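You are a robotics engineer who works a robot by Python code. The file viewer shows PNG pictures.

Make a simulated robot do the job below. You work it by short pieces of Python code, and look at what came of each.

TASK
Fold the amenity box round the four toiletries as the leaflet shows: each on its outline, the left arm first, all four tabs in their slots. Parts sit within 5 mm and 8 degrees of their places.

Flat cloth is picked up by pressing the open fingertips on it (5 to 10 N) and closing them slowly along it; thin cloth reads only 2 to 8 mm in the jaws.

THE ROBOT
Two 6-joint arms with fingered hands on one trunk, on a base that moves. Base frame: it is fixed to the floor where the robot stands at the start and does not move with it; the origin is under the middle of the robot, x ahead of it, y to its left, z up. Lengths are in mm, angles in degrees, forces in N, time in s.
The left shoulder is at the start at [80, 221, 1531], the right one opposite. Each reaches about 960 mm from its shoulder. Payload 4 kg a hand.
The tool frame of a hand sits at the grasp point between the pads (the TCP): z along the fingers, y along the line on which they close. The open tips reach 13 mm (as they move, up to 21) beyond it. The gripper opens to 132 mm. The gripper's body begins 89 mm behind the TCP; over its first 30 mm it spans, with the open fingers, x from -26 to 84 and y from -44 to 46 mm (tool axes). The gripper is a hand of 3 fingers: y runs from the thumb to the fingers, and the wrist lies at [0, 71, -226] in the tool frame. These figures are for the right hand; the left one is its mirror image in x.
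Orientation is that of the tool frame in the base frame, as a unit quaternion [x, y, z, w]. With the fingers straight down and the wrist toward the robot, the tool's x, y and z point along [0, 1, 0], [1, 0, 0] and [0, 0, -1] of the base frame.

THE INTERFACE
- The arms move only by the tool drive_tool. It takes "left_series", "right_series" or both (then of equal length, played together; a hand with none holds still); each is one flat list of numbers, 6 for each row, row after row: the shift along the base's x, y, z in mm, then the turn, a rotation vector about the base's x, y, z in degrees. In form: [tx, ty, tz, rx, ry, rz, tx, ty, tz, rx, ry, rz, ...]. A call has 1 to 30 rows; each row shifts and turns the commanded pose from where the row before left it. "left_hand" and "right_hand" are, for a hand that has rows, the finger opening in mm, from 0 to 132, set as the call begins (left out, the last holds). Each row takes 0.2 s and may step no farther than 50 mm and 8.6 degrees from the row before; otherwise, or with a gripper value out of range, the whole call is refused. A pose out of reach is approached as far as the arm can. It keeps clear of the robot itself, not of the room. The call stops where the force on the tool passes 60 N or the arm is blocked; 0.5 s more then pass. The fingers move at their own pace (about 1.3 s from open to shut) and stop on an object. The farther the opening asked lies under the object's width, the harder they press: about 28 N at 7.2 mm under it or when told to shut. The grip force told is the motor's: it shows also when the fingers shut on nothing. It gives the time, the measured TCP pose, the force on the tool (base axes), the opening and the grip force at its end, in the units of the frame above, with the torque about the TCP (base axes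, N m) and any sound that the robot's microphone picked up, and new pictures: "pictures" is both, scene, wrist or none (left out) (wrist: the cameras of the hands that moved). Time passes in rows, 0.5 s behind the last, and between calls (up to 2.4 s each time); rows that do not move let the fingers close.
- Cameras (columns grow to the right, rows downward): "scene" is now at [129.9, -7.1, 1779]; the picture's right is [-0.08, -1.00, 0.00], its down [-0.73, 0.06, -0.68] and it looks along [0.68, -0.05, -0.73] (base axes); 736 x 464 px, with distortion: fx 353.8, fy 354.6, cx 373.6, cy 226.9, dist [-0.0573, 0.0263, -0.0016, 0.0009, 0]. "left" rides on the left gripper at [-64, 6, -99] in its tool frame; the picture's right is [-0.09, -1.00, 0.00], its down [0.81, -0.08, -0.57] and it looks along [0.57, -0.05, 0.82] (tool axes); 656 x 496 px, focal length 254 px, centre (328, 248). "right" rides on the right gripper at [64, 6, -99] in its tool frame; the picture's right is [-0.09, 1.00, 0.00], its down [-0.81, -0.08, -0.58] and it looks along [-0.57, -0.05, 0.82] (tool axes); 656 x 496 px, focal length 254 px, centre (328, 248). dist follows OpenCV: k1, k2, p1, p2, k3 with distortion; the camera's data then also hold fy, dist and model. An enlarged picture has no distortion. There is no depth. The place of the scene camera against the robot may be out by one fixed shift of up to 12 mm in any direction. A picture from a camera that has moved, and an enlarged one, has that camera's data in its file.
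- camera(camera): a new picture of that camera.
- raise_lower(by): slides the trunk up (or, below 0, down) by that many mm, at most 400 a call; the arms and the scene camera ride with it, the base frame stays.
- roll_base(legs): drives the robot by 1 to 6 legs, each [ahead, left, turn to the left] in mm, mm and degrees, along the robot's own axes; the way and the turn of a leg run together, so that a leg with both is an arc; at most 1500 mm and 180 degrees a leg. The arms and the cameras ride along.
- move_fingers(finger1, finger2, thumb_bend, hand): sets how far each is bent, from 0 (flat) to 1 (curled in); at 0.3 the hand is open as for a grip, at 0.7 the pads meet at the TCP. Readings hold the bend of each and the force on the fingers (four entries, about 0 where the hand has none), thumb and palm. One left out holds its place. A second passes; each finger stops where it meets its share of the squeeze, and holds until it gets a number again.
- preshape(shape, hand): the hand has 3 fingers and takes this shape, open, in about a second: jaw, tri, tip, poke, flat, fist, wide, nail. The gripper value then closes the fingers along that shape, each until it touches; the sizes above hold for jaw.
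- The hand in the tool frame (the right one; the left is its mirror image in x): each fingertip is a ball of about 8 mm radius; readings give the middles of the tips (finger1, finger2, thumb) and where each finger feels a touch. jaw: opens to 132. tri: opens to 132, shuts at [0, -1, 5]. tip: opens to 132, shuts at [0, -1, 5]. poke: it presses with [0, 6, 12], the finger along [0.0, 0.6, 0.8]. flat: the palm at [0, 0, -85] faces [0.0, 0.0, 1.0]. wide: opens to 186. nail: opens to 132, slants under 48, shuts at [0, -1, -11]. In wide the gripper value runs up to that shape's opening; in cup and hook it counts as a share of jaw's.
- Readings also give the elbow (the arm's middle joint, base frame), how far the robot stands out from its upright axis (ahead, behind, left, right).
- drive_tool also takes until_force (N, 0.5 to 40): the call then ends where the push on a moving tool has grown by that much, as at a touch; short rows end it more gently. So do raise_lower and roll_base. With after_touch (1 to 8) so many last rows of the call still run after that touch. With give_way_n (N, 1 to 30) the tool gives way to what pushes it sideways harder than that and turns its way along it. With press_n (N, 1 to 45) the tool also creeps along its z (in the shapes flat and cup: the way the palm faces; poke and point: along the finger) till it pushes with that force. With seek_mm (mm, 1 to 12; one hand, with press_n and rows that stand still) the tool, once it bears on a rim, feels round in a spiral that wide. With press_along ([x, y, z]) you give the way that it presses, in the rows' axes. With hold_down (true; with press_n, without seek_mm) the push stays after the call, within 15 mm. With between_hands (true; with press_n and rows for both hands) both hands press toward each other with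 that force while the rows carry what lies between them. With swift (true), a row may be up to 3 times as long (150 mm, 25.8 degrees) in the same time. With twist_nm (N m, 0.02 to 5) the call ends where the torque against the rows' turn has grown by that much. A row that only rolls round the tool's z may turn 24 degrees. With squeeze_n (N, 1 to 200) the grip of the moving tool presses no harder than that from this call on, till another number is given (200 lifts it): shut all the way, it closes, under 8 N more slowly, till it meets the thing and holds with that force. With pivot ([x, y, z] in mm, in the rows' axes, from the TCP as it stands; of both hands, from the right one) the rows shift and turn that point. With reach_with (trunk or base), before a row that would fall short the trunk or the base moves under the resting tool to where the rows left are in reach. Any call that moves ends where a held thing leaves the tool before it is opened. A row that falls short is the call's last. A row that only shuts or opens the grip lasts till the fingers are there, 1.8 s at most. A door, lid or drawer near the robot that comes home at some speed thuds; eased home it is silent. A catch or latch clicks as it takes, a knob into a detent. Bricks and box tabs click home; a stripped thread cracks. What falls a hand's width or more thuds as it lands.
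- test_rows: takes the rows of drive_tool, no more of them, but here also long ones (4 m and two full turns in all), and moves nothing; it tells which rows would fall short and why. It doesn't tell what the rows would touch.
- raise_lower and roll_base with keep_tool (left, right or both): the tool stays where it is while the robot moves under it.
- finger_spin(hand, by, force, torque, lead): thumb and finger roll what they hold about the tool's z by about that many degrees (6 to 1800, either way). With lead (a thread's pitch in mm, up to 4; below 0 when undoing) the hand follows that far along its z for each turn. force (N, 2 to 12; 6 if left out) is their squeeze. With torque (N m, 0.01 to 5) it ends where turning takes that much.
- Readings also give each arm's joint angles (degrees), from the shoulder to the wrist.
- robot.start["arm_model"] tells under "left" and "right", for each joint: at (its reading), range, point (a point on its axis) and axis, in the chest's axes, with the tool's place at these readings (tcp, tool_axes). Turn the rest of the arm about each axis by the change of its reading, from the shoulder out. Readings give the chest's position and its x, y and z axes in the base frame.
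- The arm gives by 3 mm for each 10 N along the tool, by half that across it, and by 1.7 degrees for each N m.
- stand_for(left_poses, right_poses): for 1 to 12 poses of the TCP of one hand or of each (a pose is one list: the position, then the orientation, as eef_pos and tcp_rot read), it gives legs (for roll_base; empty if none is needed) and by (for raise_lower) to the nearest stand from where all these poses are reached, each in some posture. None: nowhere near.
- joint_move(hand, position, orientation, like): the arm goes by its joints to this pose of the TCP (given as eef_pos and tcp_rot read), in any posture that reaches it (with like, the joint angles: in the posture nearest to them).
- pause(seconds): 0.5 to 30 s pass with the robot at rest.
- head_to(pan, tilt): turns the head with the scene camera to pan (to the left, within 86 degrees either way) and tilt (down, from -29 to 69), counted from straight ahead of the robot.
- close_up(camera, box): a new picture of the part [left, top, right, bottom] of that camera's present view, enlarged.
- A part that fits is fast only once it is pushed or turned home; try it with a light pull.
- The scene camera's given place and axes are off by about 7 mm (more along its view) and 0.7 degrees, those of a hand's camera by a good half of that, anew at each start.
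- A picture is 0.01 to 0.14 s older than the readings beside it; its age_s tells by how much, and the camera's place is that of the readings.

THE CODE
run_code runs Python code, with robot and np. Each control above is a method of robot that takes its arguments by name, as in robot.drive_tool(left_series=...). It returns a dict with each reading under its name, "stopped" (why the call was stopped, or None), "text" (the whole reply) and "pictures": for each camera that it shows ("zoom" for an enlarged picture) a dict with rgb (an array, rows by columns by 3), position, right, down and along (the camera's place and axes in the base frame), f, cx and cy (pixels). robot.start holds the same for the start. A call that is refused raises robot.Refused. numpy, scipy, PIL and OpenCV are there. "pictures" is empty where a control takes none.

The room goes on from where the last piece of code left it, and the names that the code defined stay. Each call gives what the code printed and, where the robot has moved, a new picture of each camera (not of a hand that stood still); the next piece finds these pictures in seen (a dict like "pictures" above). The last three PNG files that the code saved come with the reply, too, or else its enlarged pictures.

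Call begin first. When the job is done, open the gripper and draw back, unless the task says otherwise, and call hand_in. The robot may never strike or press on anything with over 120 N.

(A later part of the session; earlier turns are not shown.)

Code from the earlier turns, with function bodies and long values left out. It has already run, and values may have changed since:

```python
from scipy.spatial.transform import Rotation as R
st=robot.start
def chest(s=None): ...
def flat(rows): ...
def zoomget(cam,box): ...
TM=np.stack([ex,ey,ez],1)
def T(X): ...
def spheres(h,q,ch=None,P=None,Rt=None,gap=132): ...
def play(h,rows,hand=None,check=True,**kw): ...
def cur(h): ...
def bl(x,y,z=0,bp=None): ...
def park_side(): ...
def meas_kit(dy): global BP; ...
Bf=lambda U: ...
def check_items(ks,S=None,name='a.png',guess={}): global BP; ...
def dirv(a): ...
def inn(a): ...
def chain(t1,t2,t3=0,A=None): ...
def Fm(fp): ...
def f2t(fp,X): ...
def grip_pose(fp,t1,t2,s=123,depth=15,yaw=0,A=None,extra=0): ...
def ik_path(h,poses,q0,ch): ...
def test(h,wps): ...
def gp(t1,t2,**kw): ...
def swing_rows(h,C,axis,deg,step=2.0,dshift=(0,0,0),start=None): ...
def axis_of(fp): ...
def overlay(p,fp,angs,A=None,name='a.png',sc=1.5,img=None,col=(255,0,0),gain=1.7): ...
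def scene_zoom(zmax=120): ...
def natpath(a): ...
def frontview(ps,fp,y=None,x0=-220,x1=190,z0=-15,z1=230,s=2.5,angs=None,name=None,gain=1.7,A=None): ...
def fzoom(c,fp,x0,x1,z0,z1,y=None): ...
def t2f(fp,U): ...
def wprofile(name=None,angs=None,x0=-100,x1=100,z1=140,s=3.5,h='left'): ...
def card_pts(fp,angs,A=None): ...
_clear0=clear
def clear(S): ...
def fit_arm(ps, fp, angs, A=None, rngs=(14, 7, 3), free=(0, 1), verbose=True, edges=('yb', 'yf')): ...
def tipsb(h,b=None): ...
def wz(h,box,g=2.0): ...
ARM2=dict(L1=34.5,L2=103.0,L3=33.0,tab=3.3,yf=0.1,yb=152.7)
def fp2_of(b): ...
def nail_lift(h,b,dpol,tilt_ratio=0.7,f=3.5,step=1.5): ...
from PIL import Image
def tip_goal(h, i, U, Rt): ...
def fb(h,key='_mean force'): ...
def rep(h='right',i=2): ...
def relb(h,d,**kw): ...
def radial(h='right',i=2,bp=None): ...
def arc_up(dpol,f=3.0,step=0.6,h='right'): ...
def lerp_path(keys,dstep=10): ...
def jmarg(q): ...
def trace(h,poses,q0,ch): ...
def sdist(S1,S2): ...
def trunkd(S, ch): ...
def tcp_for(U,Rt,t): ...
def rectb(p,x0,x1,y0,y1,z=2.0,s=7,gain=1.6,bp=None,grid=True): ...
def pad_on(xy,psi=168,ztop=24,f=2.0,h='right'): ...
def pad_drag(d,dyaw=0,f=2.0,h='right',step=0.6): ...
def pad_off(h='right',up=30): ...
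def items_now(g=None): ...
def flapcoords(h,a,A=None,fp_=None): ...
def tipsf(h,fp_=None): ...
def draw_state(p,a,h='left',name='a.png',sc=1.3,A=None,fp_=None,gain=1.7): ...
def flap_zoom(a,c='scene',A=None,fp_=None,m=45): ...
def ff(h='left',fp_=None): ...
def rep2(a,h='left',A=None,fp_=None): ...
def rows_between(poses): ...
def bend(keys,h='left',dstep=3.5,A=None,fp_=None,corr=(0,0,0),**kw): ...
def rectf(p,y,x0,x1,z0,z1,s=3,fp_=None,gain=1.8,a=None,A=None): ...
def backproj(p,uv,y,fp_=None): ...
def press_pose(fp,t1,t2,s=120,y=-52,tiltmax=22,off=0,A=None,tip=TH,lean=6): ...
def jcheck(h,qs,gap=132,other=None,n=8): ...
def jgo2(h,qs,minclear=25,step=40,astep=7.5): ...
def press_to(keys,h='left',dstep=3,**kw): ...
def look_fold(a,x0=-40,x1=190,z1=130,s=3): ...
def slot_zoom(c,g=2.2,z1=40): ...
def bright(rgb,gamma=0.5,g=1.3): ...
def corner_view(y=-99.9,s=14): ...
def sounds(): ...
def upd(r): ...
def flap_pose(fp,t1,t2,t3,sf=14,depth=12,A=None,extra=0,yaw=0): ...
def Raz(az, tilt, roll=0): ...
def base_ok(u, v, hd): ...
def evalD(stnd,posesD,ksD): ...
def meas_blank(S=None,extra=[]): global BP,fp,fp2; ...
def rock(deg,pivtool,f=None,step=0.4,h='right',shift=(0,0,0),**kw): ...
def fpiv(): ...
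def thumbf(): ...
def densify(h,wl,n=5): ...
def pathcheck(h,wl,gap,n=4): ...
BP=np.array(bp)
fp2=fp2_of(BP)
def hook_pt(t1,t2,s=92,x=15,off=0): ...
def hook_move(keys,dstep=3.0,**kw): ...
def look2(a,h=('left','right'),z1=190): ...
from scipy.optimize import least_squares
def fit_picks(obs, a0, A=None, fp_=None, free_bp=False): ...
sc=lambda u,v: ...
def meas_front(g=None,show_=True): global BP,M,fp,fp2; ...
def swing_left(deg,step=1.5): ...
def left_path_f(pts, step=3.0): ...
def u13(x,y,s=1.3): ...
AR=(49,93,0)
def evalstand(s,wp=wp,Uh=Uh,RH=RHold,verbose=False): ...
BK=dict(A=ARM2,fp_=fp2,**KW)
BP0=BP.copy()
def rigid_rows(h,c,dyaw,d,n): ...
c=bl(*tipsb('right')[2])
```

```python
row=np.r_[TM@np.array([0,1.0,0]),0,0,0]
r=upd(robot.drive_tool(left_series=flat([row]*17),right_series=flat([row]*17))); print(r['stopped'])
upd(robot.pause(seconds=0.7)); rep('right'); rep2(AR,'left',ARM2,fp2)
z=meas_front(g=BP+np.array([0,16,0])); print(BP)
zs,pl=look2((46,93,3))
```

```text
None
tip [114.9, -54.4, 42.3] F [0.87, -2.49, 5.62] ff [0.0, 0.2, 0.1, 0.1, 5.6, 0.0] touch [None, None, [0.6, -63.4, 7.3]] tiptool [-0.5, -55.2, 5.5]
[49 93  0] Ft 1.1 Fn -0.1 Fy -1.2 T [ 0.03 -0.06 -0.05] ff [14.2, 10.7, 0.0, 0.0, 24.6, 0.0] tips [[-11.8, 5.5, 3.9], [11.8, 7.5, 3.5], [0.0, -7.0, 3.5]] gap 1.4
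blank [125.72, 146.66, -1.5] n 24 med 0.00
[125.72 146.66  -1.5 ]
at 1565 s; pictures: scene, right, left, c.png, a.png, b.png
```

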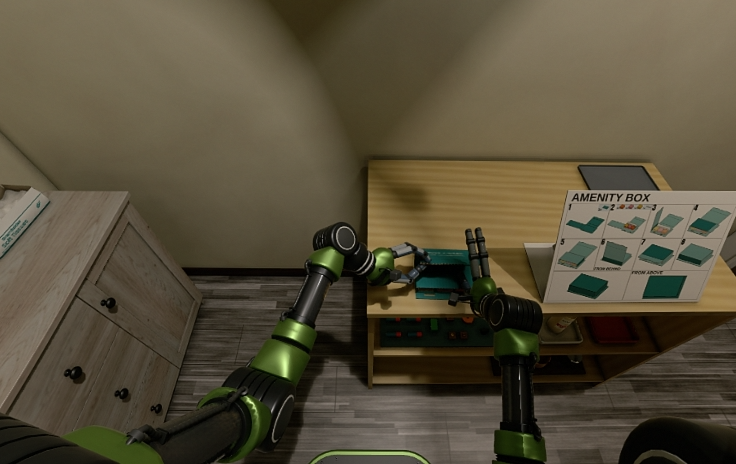

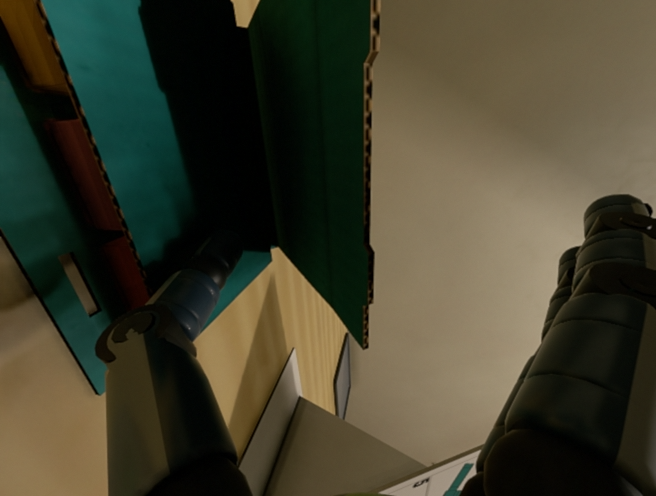

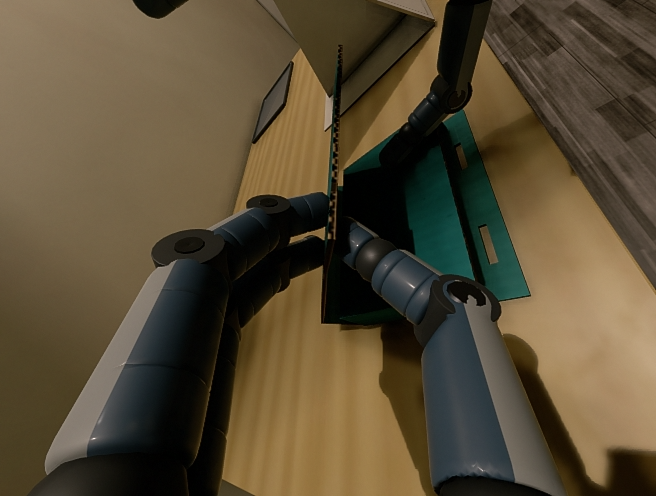

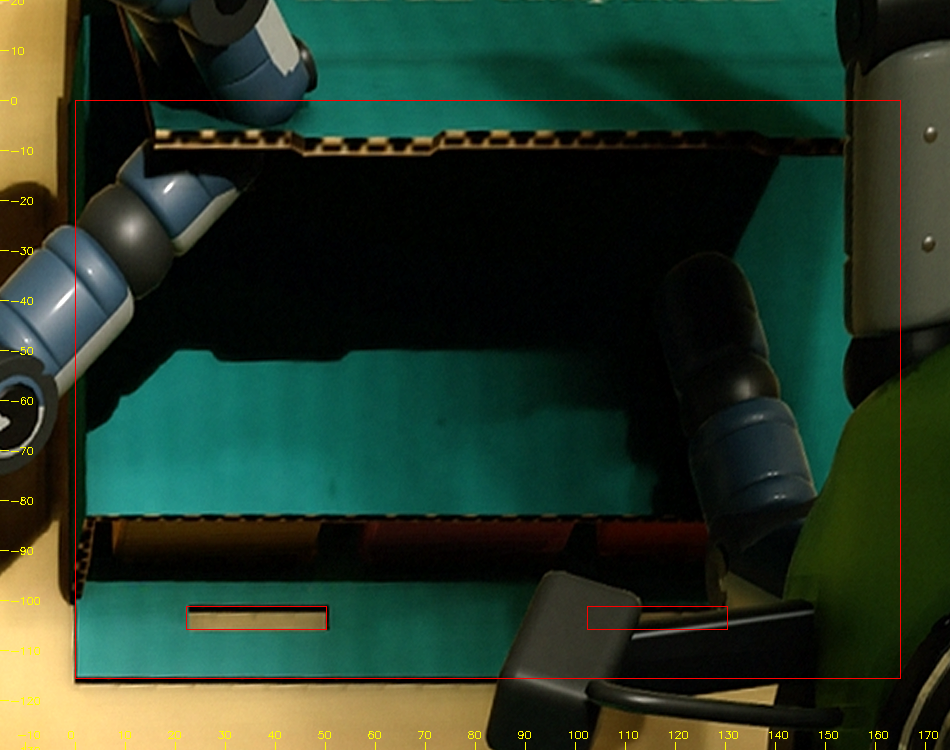

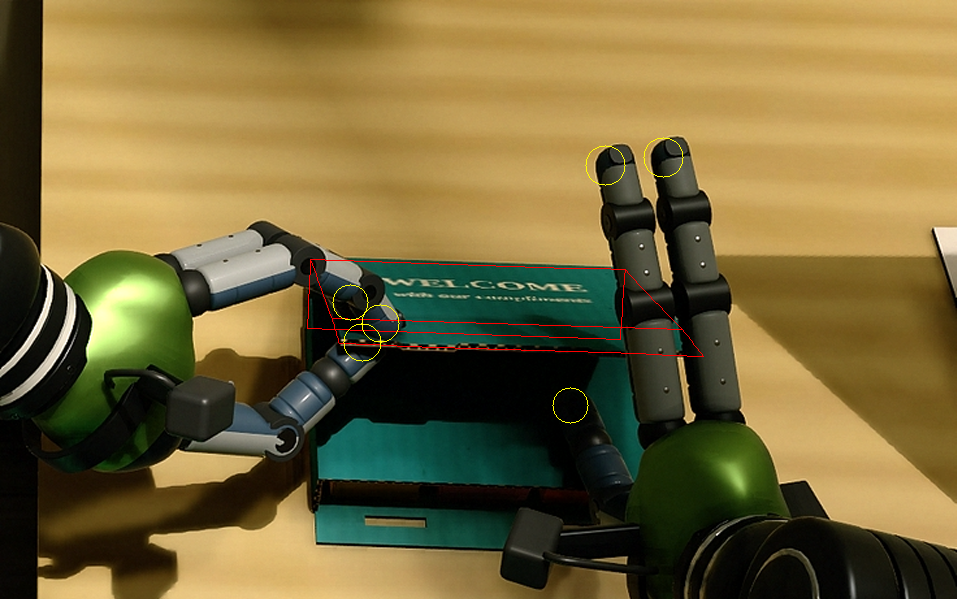

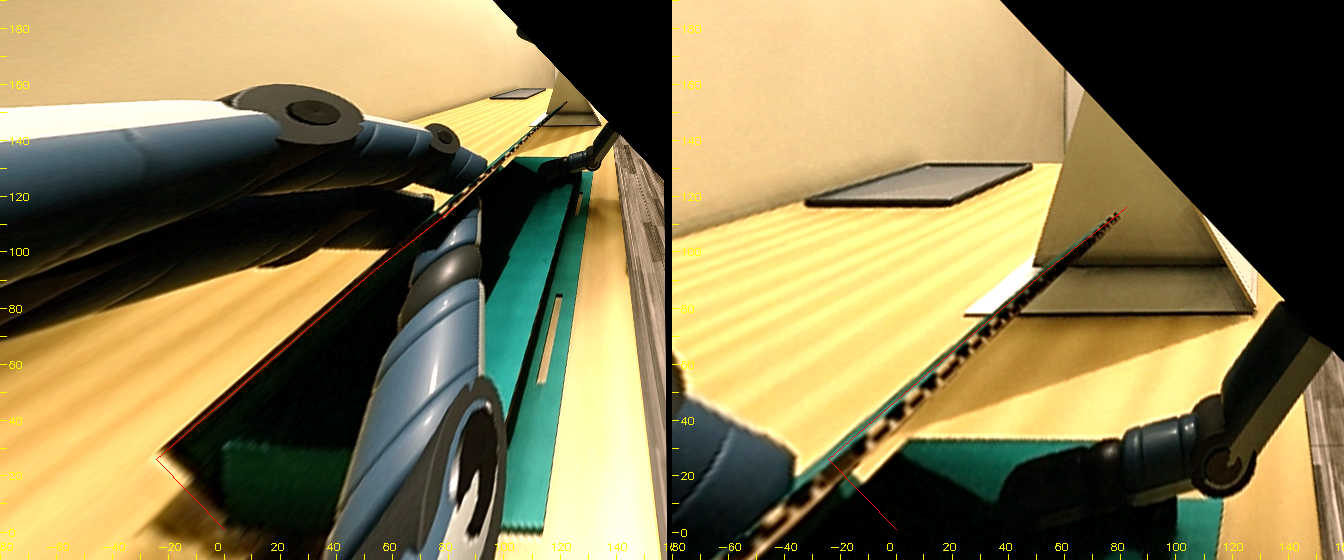

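```python
relb('right',(0,-1.5,0),n=1,check=False)
play('right',[np.zeros(6)]*10,press_n=9,press_along=[0,0,-1],hold_down=True,check=False)
upd(robot.pause(seconds=0.7)); rep('right')
z=meas_front(show_=False); print(BP)
def flapframe(a,fp_=None):
    fp_=fp2 if fp_ is None else fp_
    c=chain(*a,ARM2); s=sum(a); Rf=np.stack([dirv(s),np.array([0,1.,0]),np.cross(dirv(s),[0,1.,0])],1)
    return f2t(fp_,c[2]), TM@Fm(fp_)@Rf
def solve_state(sf=16.3,n=6.3,a0=(45,95,2)):
    # crease angles from the hand: thumb tip at (sf,n) on the flap, jaw line normal to the flap
    U,Rt=cur('left'); yv=(TM@Fm(fp2)).T@Rt[:,1]
    def f(x):
        fc=flapcoords('left',x,ARM2,fp2)
        return [fc[2,0]-sf,fc[2,1]-n,(fc[0,1]-fc[1,1])*2]
    return least_squares(f,a0).x
aS=solve_state(); print(aS, np.round(flapcoords('left',aS,ARM2,fp2),1)); rep2(aS,'left',ARM2,fp2)
zs,pl=look2(tuple(aS))
zf=flap_zoom(tuple(aS),A=ARM2,fp_=fp2); draw_state(zf,tuple(aS),h=['left'],name='c.png',A=ARM2,fp_=fp2)
```

```text
tip [114.7, -65.4, 41.2] F [-0.86, -1.53, 8.17] ff [0.0, 0.0, 0.0, 0.0, 8.4, 0.0] touch [None, None, [0.0, -62.2, 7.3]] tiptool [0.3, -54.2, 4.8]
blank [125.73, 146.91, -1.5] n 24 med 0.00
[125.73 146.91  -1.5 ]
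[41.81 96.4   7.64] [[25.9 -6.9 17.7]
 [ 3.9 -6.9  8.8]
 [16.3  6.3 12.3]]
[42. 96.  8.] Ft 0.4 Fn 0.3 Fy 0.2 T [ 0.   -0.03  0.01] ff [14.0, 10.8, 0.0, 0.0, 24.5, 0.1] tips [[-11.8, 5.5, 3.9], [11.9, 7.0, 5.1], [0.0, -7.0, 3.5]] gap 1.4
at 1568 s; pictures: scene, a.png, b.png, c.png
```

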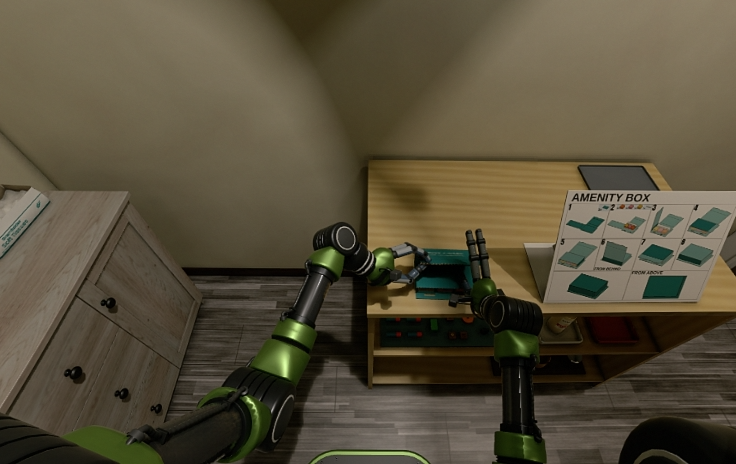

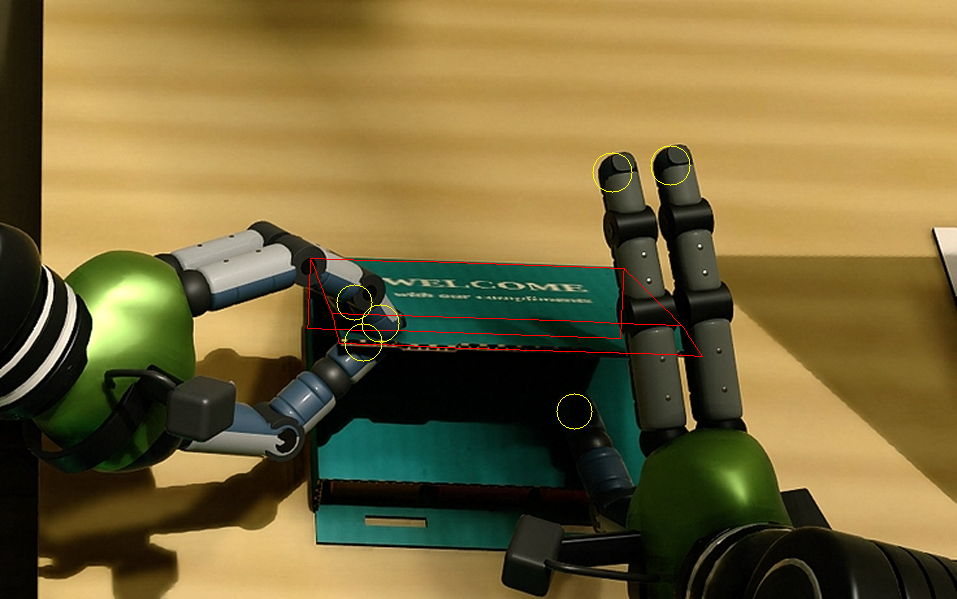

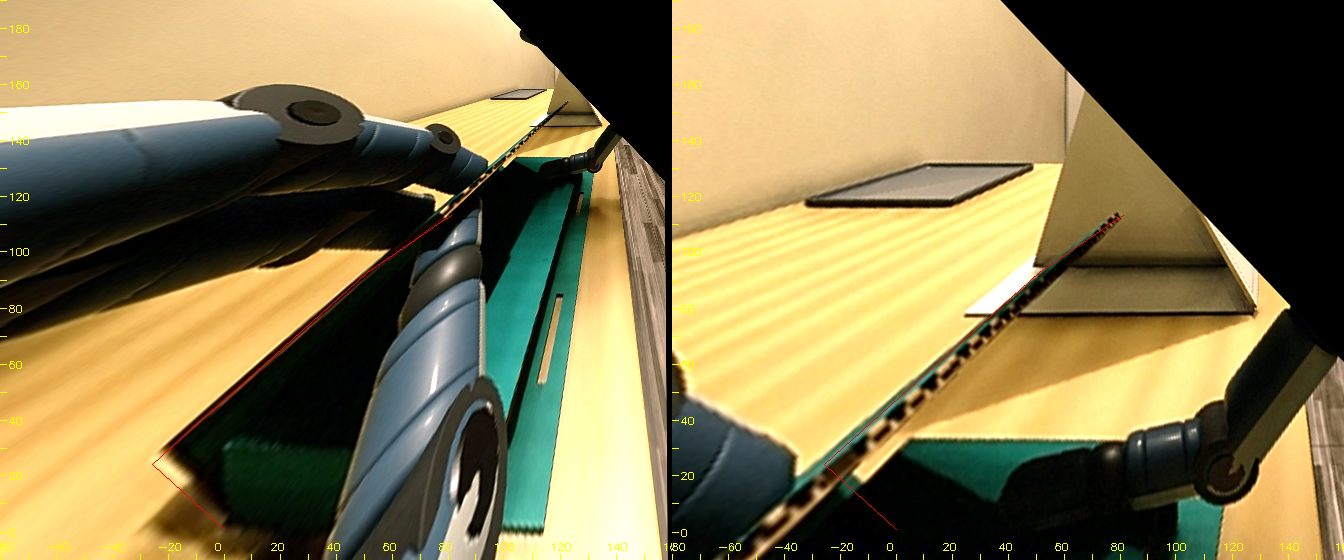

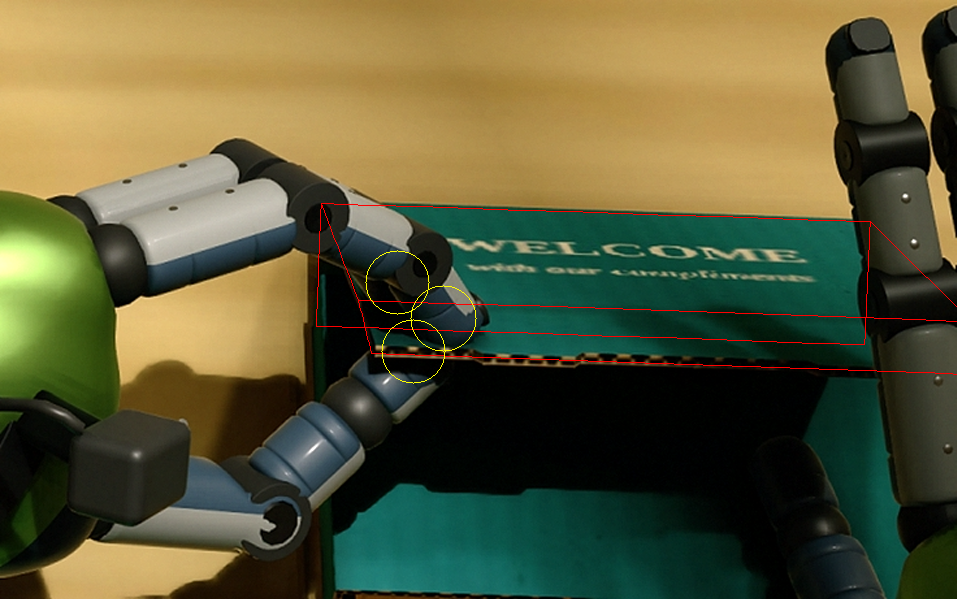

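```python
def relgrip(a,h='left'):
    U,Rt=cur(h); O,F=flapframe(a); return (F.T@TM@(U-O), F.T@Rt)
def grip_pose(a,G):
    O,F=flapframe(a); return O+TM.T@F@G[0], F@G[1]
a_now=(42,97,2); G=relgrip(a_now); print(G[0].round(1),G[1].round(2))
keys=[a_now,(42,60,30),(42,58,125)]
wp=[grip_pose(k,G) for k in lerp_path(keys,12)]
qs,ok=trace('left',wp,st['left_joint angles'],chest()); print(ok)
SR=spheres('right',np.array(st['right_joint angles']),gap=132)
for k,q in zip(lerp_path(keys,12),qs):
    S=spheres('left',q,gap=10); print(np.round(k),np.round(q),round(jmarg(q)),_clear0(S),round(sdist(S,SR)[0]))
print(test('left',wp[1:]))
```

```text
[17.1  9.3  0.7] [[-0.91  0.02 -0.42]
 [-0.42  0.    0.91]
 [ 0.02  1.    0.  ]]
True
[42. 97.  2.] [-17.  17.   0.  76.  45. -90. -33.] 25 {'leaf': 317, 'wall': 462, 'table': 71} 80
[42. 91.  7.] [-16.  19.   0.  75.  45. -91. -32.] 24 {'leaf': 317, 'wall': 451, 'table': 80} 83
[42. 85. 11.] [-16.  21.   0.  73.  46. -93. -30.] 22 {'leaf': 316, 'wall': 439, 'table': 88} 89
[42. 78. 16.] [-16.  23.   0.  71.  46. -94. -30.] 21 {'leaf': 316, 'wall': 426, 'table': 95} 95
[42. 72. 21.] [-15.  25.   0.  69.  47. -95. -29.] 20 {'leaf': 316, 'wall': 413, 'table': 101} 101
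[42. 66. 25.] [-15.  28.   0.  66.  47. -96. -29.] 19 {'leaf': 315, 'wall': 399, 'table': 106} 101
[42. 60. 30.] [-15.  30.   0.  62.  47. -97. -28.] 18 {'leaf': 315, 'wall': 385, 'table': 110} 103
[42. 60. 41.] [-15.  26.   0.  68.  45. -90. -34.] 25 {'leaf': 315, 'wall': 408, 'table': 103} 105
[42. 60. 51.] [-16.  22.   0.  72.  42. -83. -41.] 32 {'leaf': 315, 'wall': 422, 'table': 94} 105
[42. 59. 62.] [-16.  19.   0.  74.  41. -75. -48.] 40 {'leaf': 316, 'wall': 427, 'table': 84} 96
[42. 59. 72.] [-17.  17.   0.  75.  41. -66. -56.] 49 {'leaf': 316, 'wall': 432, 'table': 75} 90
[42. 59. 83.] [-17.  15.   0.  74.  43. -56. -65.] 59 {'leaf': 316, 'wall': 432, 'table': 67} 88
[42. 59. 93.] [-18.  14.   0.  71.  47. -46. -77.] 69 {'leaf': 316, 'wall': 427, 'table': 60} 92
[ 42.  58. 104.] [-18.  14.   0.  67.  56. -37. -93.] 65 {'leaf': 316, 'wall': 422, 'table': 47} 101
[ 42.  58. 114.] [ -18.   15.    0.   61.   73.  -30. -116.] 56 {'leaf': 315, 'wall': 415, 'table': 34} 105
[ 42.  58. 125.] [ -18.   18.    0.   53.   98.  -28. -148.] 24 {'leaf': 315, 'wall': 408, 'table': 16} 107
(15, 'every row is in reach')
at 1568 s; pictures: scene
```

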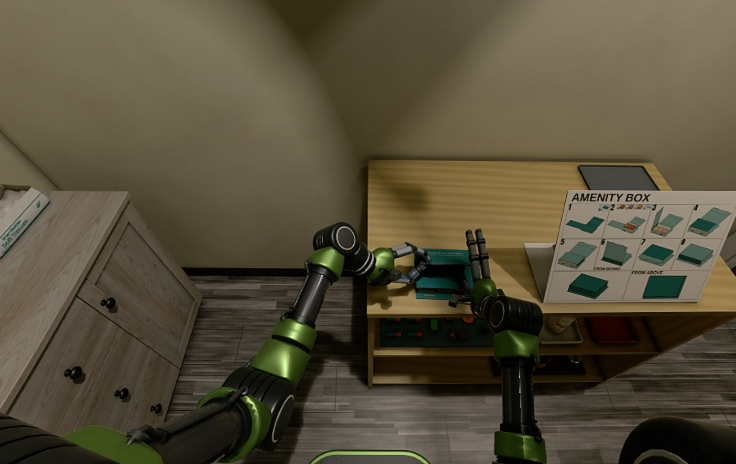

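```python
def bend2(keys,dstep=3.0,corr=(0,0,0)):
    wps=[grip_pose(k,G) for k in lerp_path(keys,dstep)]
    rows=rows_between(wps); c=TM@Fm(fp2)@np.array(corr,float)/len(rows)
    play('left',[r+np.r_[c,0,0,0] for r in rows])
    upd(robot.pause(seconds=0.7)); rep2(keys[-1],'left',ARM2,fp2)
    print('   ',np.round(flapcoords('left',keys[-1],ARM2,fp2),1).tolist(),'R',np.round(fb('right'),1))
bend2([a_now,(42,80,16)])
F,_=ff('left',fp2)
if np.linalg.norm(F)<4: bend2([(42,80,16),(42,62,32)]); a_cmd=(42,62,32)
else: a_cmd=(42,80,16)
z=meas_front(show_=False); print(BP)
zs,pl=look2(a_cmd)
```

```text
[42 80 16] Ft -2.2 Fn 1.0 Fy -0.1 T [ 0.06 -0.13  0.02] ff [15.3, 8.9, 0.1, 0.0, 25.9, 0.1] tips [[-12.3, 6.8, 4.0], [12.0, 4.5, 3.5], [0.0, -7.0, 3.5]] gap 1.4
    [[27.8, -7.6, 18.9], [5.9, -5.6, 8.3], [16.7, 6.1, 13.3]] R [-0.7 -1.5  8.6]
[42 62 32] Ft -0.9 Fn 2.0 Fy 1.7 T [ 0.1 -0.2  0. ] ff [16.7, 8.2, 0.1, 0.1, 27.0, 0.1] tips [[-12.1, 7.7, 3.8], [12.0, 4.5, 3.5], [0.0, -7.0, 3.5]] gap 1.1
    [[26.7, -8.2, 19.9], [4.9, -5.3, 9.6], [15.6, 6.4, 14.6]] R [0.2 0.3 8.3]
blank [127.62, 151.26, -2.97] n 24 med 0.01
[127.62 151.26  -2.97]
at 1575 s; pictures: scene, left, a.png, b.png
```

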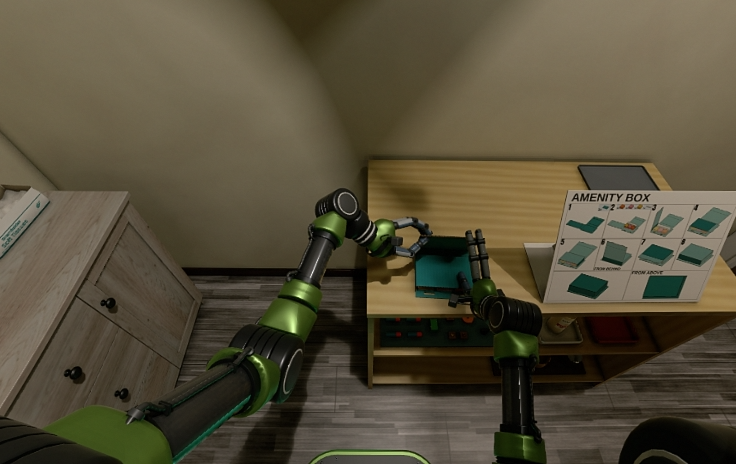

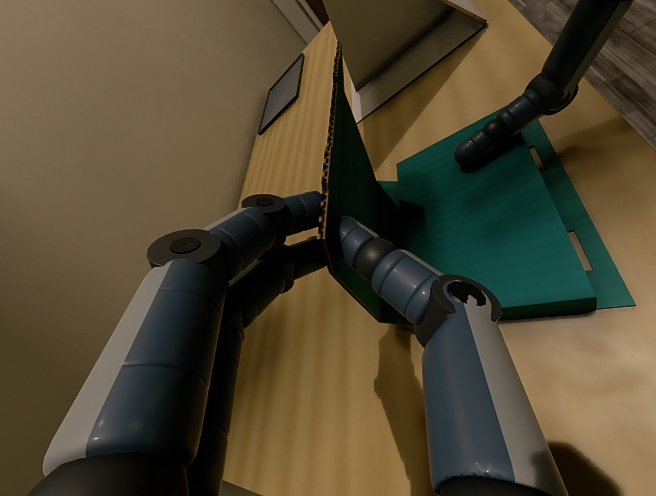

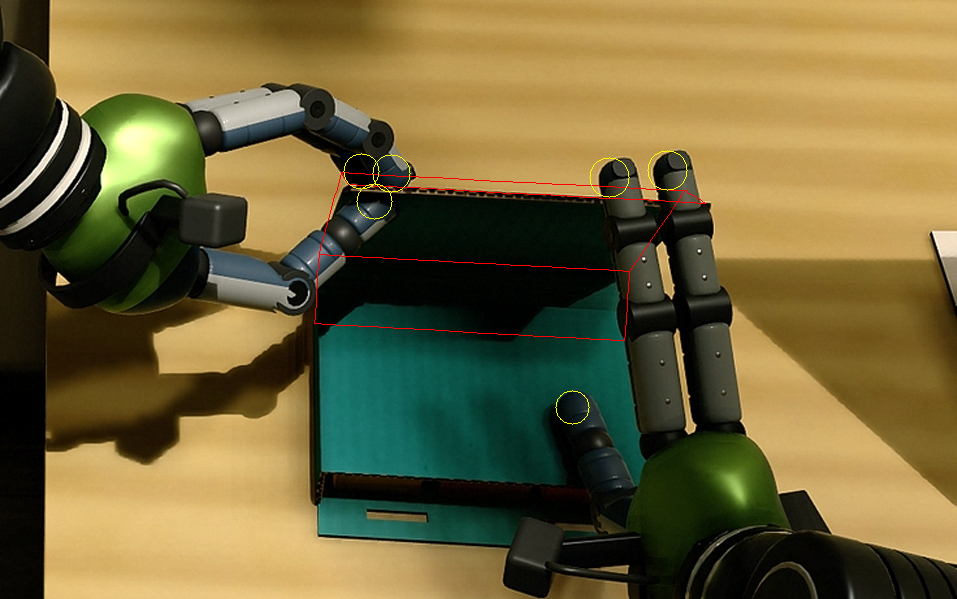

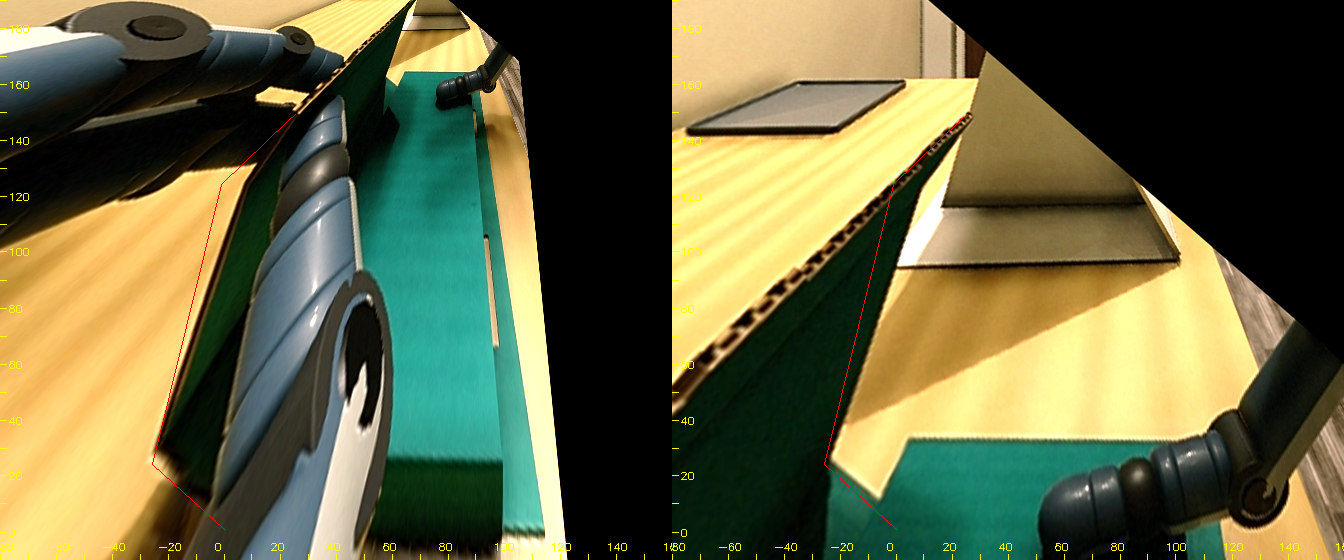

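```python
a_now=(45,63,18); G=relgrip(a_now); print(np.round(flapcoords('left',a_now,ARM2,fp2),1))
bend2([a_now,(45,61,38)],corr=(0,0.5,0))
F,_=ff('left',fp2)
a_cmd=(45,61,38)
if np.linalg.norm(F)<4: bend2([a_cmd,(45,59,58)]); a_cmd=(45,59,58)
z=meas_front(show_=False); print(BP)
zs,pl=look2(a_cmd)
```

```text
[[25.7 -7.2 18.6]
 [ 3.9 -8.   7.9]
 [12.4  5.3 13.3]]
[45 61 38] Ft -2.9 Fn 2.5 Fy 1.9 T [ 0.15 -0.28 -0.03] ff [18.0, 6.9, 0.0, 0.0, 28.3, 0.0] tips [[-11.9, 10.6, 4.4], [11.3, 4.2, 4.6], [-0.1, -8.2, 2.4]] gap 1.1
    [[26.9, -8.0, 17.9], [5.1, -5.4, 8.1], [13.9, 8.8, 11.3]] R [-0.6  0.7  8.6]
blank [126.85, 151.25, -2.88] n 24 med 0.00
[126.85 151.25  -2.88]
at 1578 s; pictures: scene, left, a.png, b.png
```

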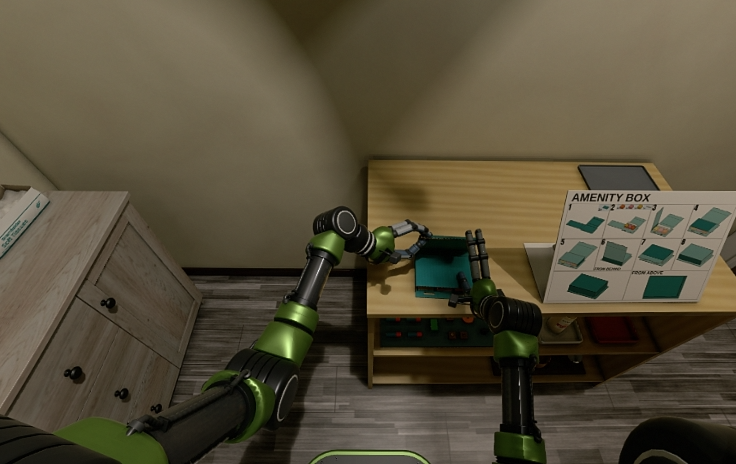

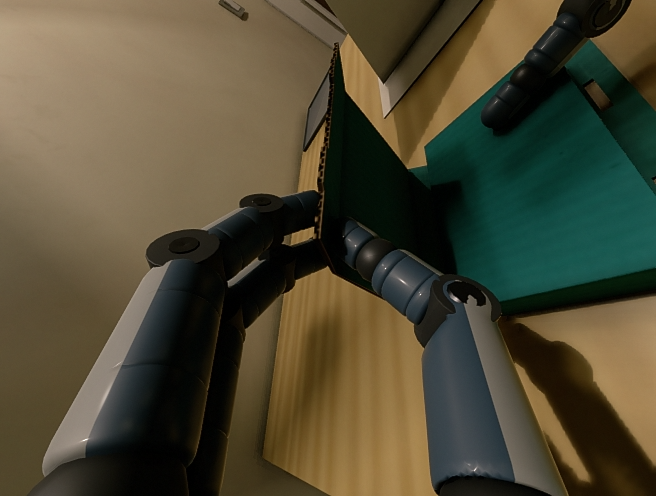

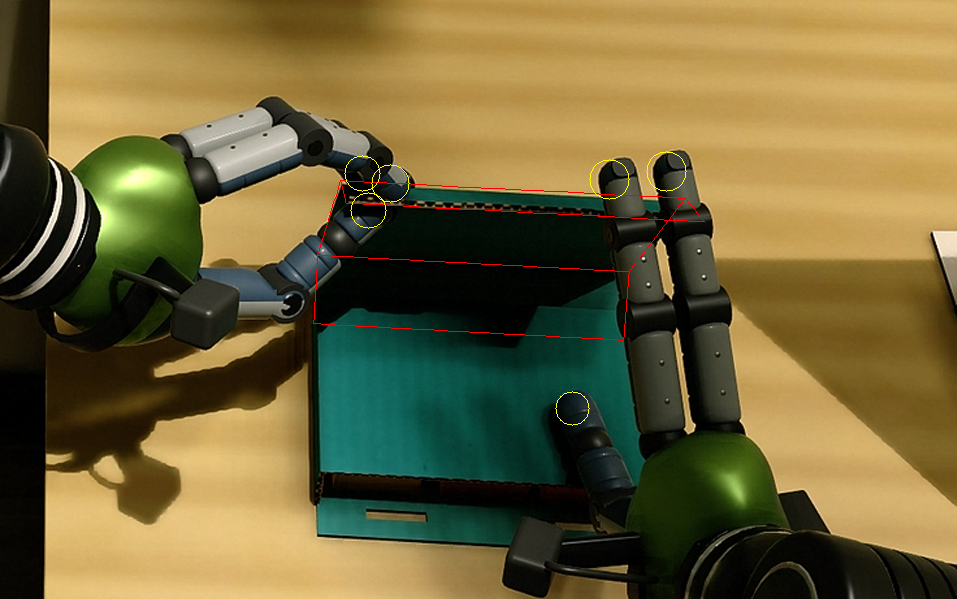

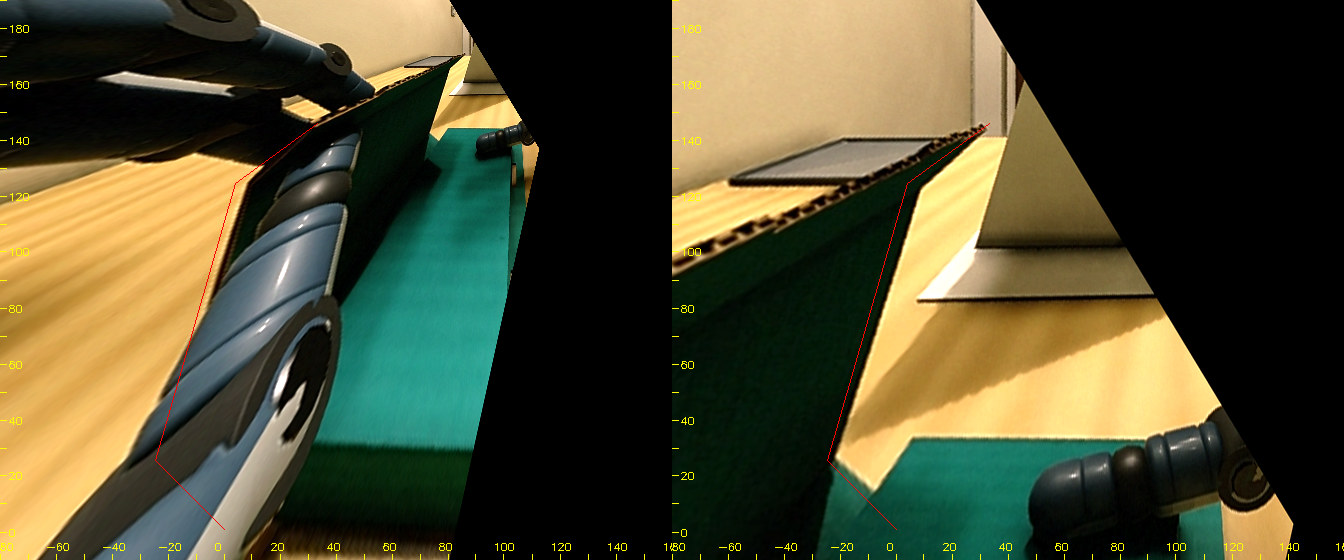

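```python
a_now=(46,62,32); G=relgrip(a_now); print(np.round(flapcoords('left',a_now,ARM2,fp2),1))
upd(robot.drive_tool(left_series=[0]*6*2,left_hand=0,squeeze_n=40))
bend2([a_now,(45,61,52)],corr=(0,0.8,0))
F,_=ff('left',fp2)
a_cmd=(45,61,52)
if np.linalg.norm(F)<5.5: bend2([a_cmd,(45,59,72)]); a_cmd=(45,59,72)
z=meas_front(show_=False); print(BP)
zs,pl=look2(a_cmd)
```

```text
[[24.9 -9.  18.7]
 [ 2.9 -8.   8.9]
 [10.6  6.8 12. ]]
[45 61 52] Ft -3.2 Fn 2.2 Fy 2.0 T [ 0.1  -0.21 -0.07] ff [18.6, 7.0, 0.0, 0.1, 29.6, 0.0] tips [[-12.0, 9.6, 5.2], [11.3, 4.2, 4.6], [-0.1, -8.2, 2.4]] gap 1.1
    [[22.2, -10.2, 20.0], [0.7, -10.0, 9.5], [8.5, 4.7, 12.6]] R [-0.6  0.5  8.5]
[45 59 72] Ft -3.2 Fn 2.3 Fy 2.2 T [ 0.09 -0.22 -0.06] ff [19.0, 7.0, 0.1, 0.0, 30.1, 0.0] tips [[-11.7, 9.3, 4.5], [11.3, 4.2, 4.6], [-0.1, -8.2, 2.4]] gap 1.2
    [[22.3, -7.1, 19.3], [0.9, -7.1, 9.4], [8.7, 7.6, 12.6]] R [-1.7  0.2  8.2]
blank [127.34, 152.36, -3.15] n 25 med 0.00
[127.34 152.36  -3.15]
at 1584 s; pictures: scene, left, a.png, b.png
```

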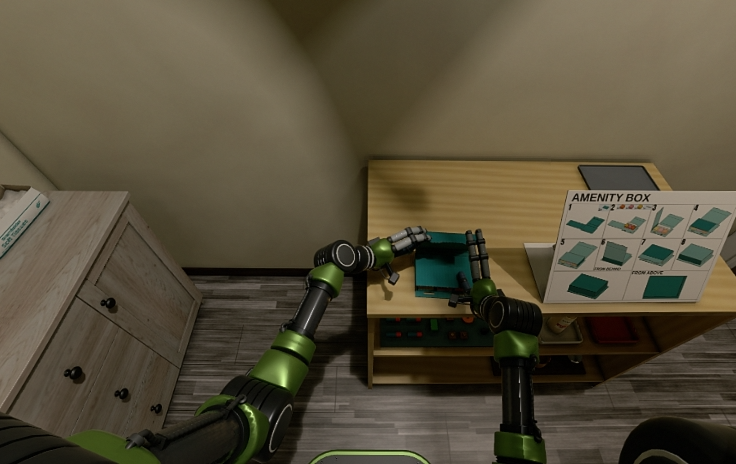

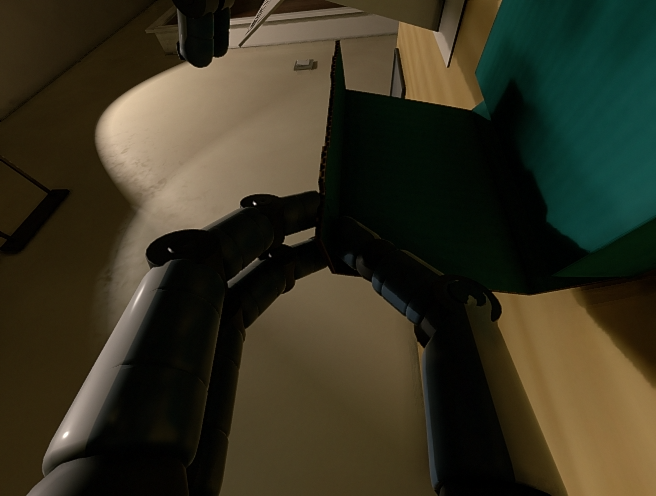

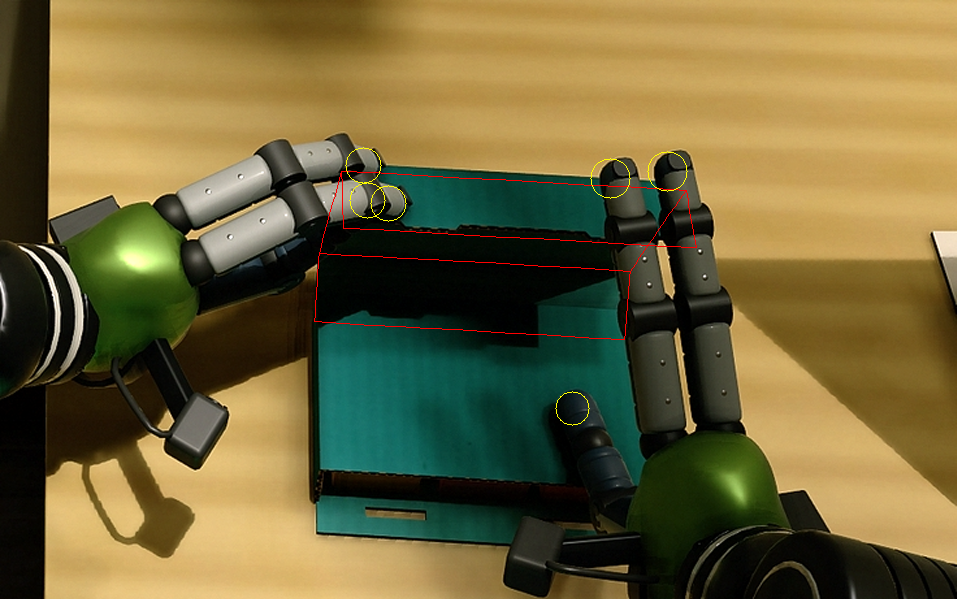

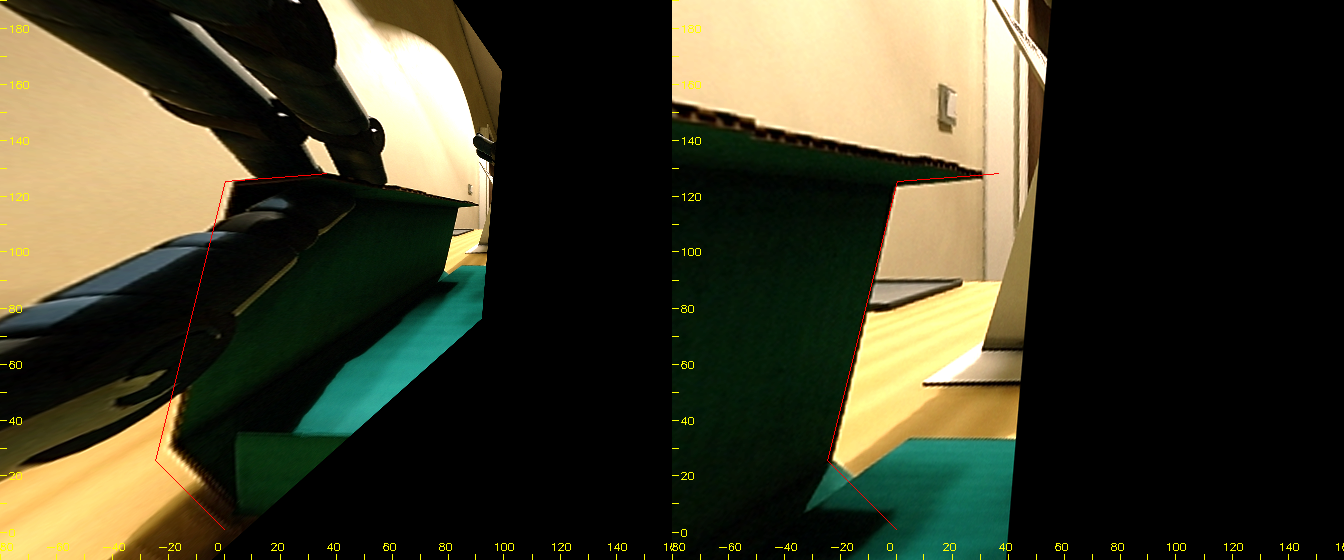

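```python
z=zoomget('left',[280,170,420,300])['rgb']; Image.fromarray(bright(z,0.45,2.0)).save('a.png')
a_now=(45,58,71); G=relgrip(a_now); print(np.round(flapcoords('left',a_now,ARM2,fp2),1))
keys=[a_now,(45,53,92),(45,49,114)]
wp=[grip_pose(k,G) for k in lerp_path(keys,9)]
qs,ok=trace('left',wp,st['left_joint angles'],chest()); print(ok)
for k,q in zip(lerp_path(keys,9),qs):
    S=spheres('left',q,gap=10); U=T(S[:,:3]); i=np.argmin(U[:,2]-S[:,3]+1000*(U[:,0]<-60)); print(np.round(k),np.round(q),round(jmarg(q)),_clear0(S),np.round(U[i]),S[i,3:])
zf=flap_zoom(a_now,A=ARM2,fp_=fp2); draw_state(zf,a_now,h=['left'],name='c.png',A=ARM2,fp_=fp2)
```

```text
[[25.3 -5.6 18.9]
 [ 4.  -6.4  8.9]
 [11.2  8.6 12.2]]
True
[45. 58. 71.] [-17.  15.   0.  71.  47. -50. -73.] 65 {'leaf': 313, 'wall': 427, 'table': 65} [ 78. 119. 909.] [24.  5.]
[45. 56. 78.] [-17.  16.   0.  69.  51. -45. -80.] 67 {'leaf': 313, 'wall': 422, 'table': 59} [ 13.  91. 927.] [48.  3.]
[45. 55. 85.] [-17.  16.   0.  66.  56. -41. -89.] 64 {'leaf': 313, 'wall': 416, 'table': 53} [ 13.  96. 921.] [48.  3.]
[45. 53. 92.] [-17.  17.   0.  63.  62. -37. -99.] 61 {'leaf': 312, 'wall': 410, 'table': 47} [ 13. 102. 916.] [48.  3.]
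[45. 52. 99.] [ -17.   18.    0.   59.   72.  -33. -113.] 57 {'leaf': 312, 'wall': 405, 'table': 41} [ 14. 108. 909.] [48.  3.]
[ 45.  50. 107.] [ -17.   20.    0.   54.   85.  -31. -130.] 42 {'leaf': 312, 'wall': 399, 'table': 33} [ 68.  68. 877.] [24.  4.]
[ 45.  49. 114.] [ -17.   22.    0.   48.  100.  -31. -148.] 24 {'leaf': 312, 'wall': 393, 'table': 23} [ 68.  79. 867.] [24.  4.]
at 1584 s; pictures: a.png, c.png
```

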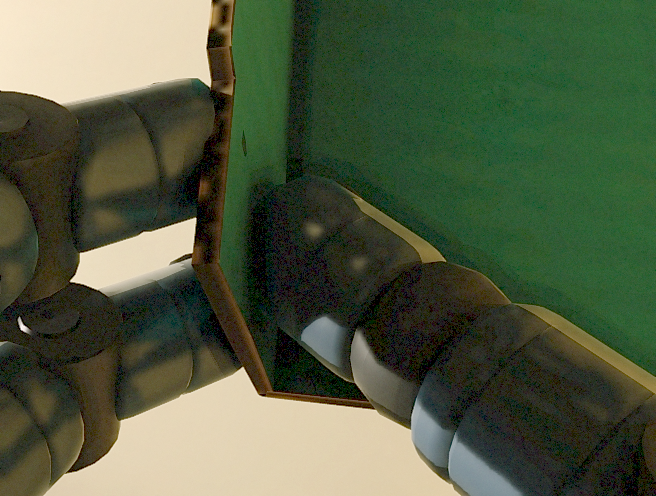

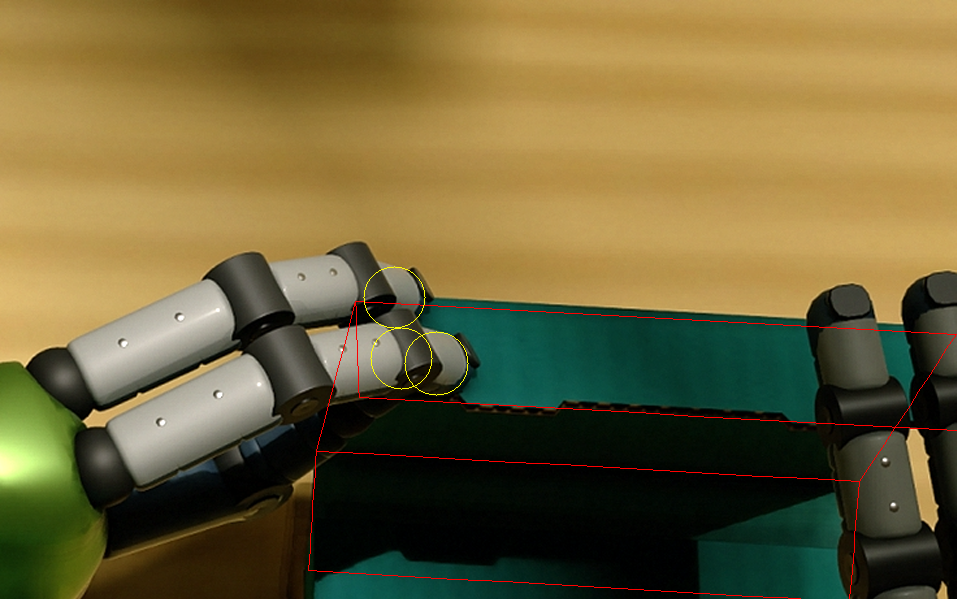

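```python
bend2([a_now,(45,53,92)],corr=(0,0.7,0)); a_cmd=(45,53,92)
print(st['left_touch'])
z=meas_front(show_=False); print(BP)
zs,pl=look2(a_cmd)
z=zoomget('left',[280,170,420,300])['rgb']; Image.fromarray(bright(z,0.45,2.0)).save('c.png')
```

```text
[45 53 92] Ft -3.9 Fn 1.6 Fy 2.3 T [ 0.06 -0.18 -0.07] ff [18.4, 6.7, 0.1, 0.0, 29.1, 0.1] tips [[-11.7, 9.3, 4.5], [11.3, 4.2, 4.6], [-0.1, -8.2, 2.4]] gap 1.2
    [[25.2, -7.5, 19.0], [3.8, -8.4, 9.2], [11.0, 6.6, 12.4]] R [-1.8  0.1  8. ]
[[-12.6, 4.6, 4.4], [10.0, -2.1, 4.2], [2.0, -2.7, 3.3]]
blank [126.5, 152.2, -2.94] n 25 med 0.00
[126.5  152.2   -2.94]
at 1587 s; pictures: scene, left, a.png, b.png, c.png
```

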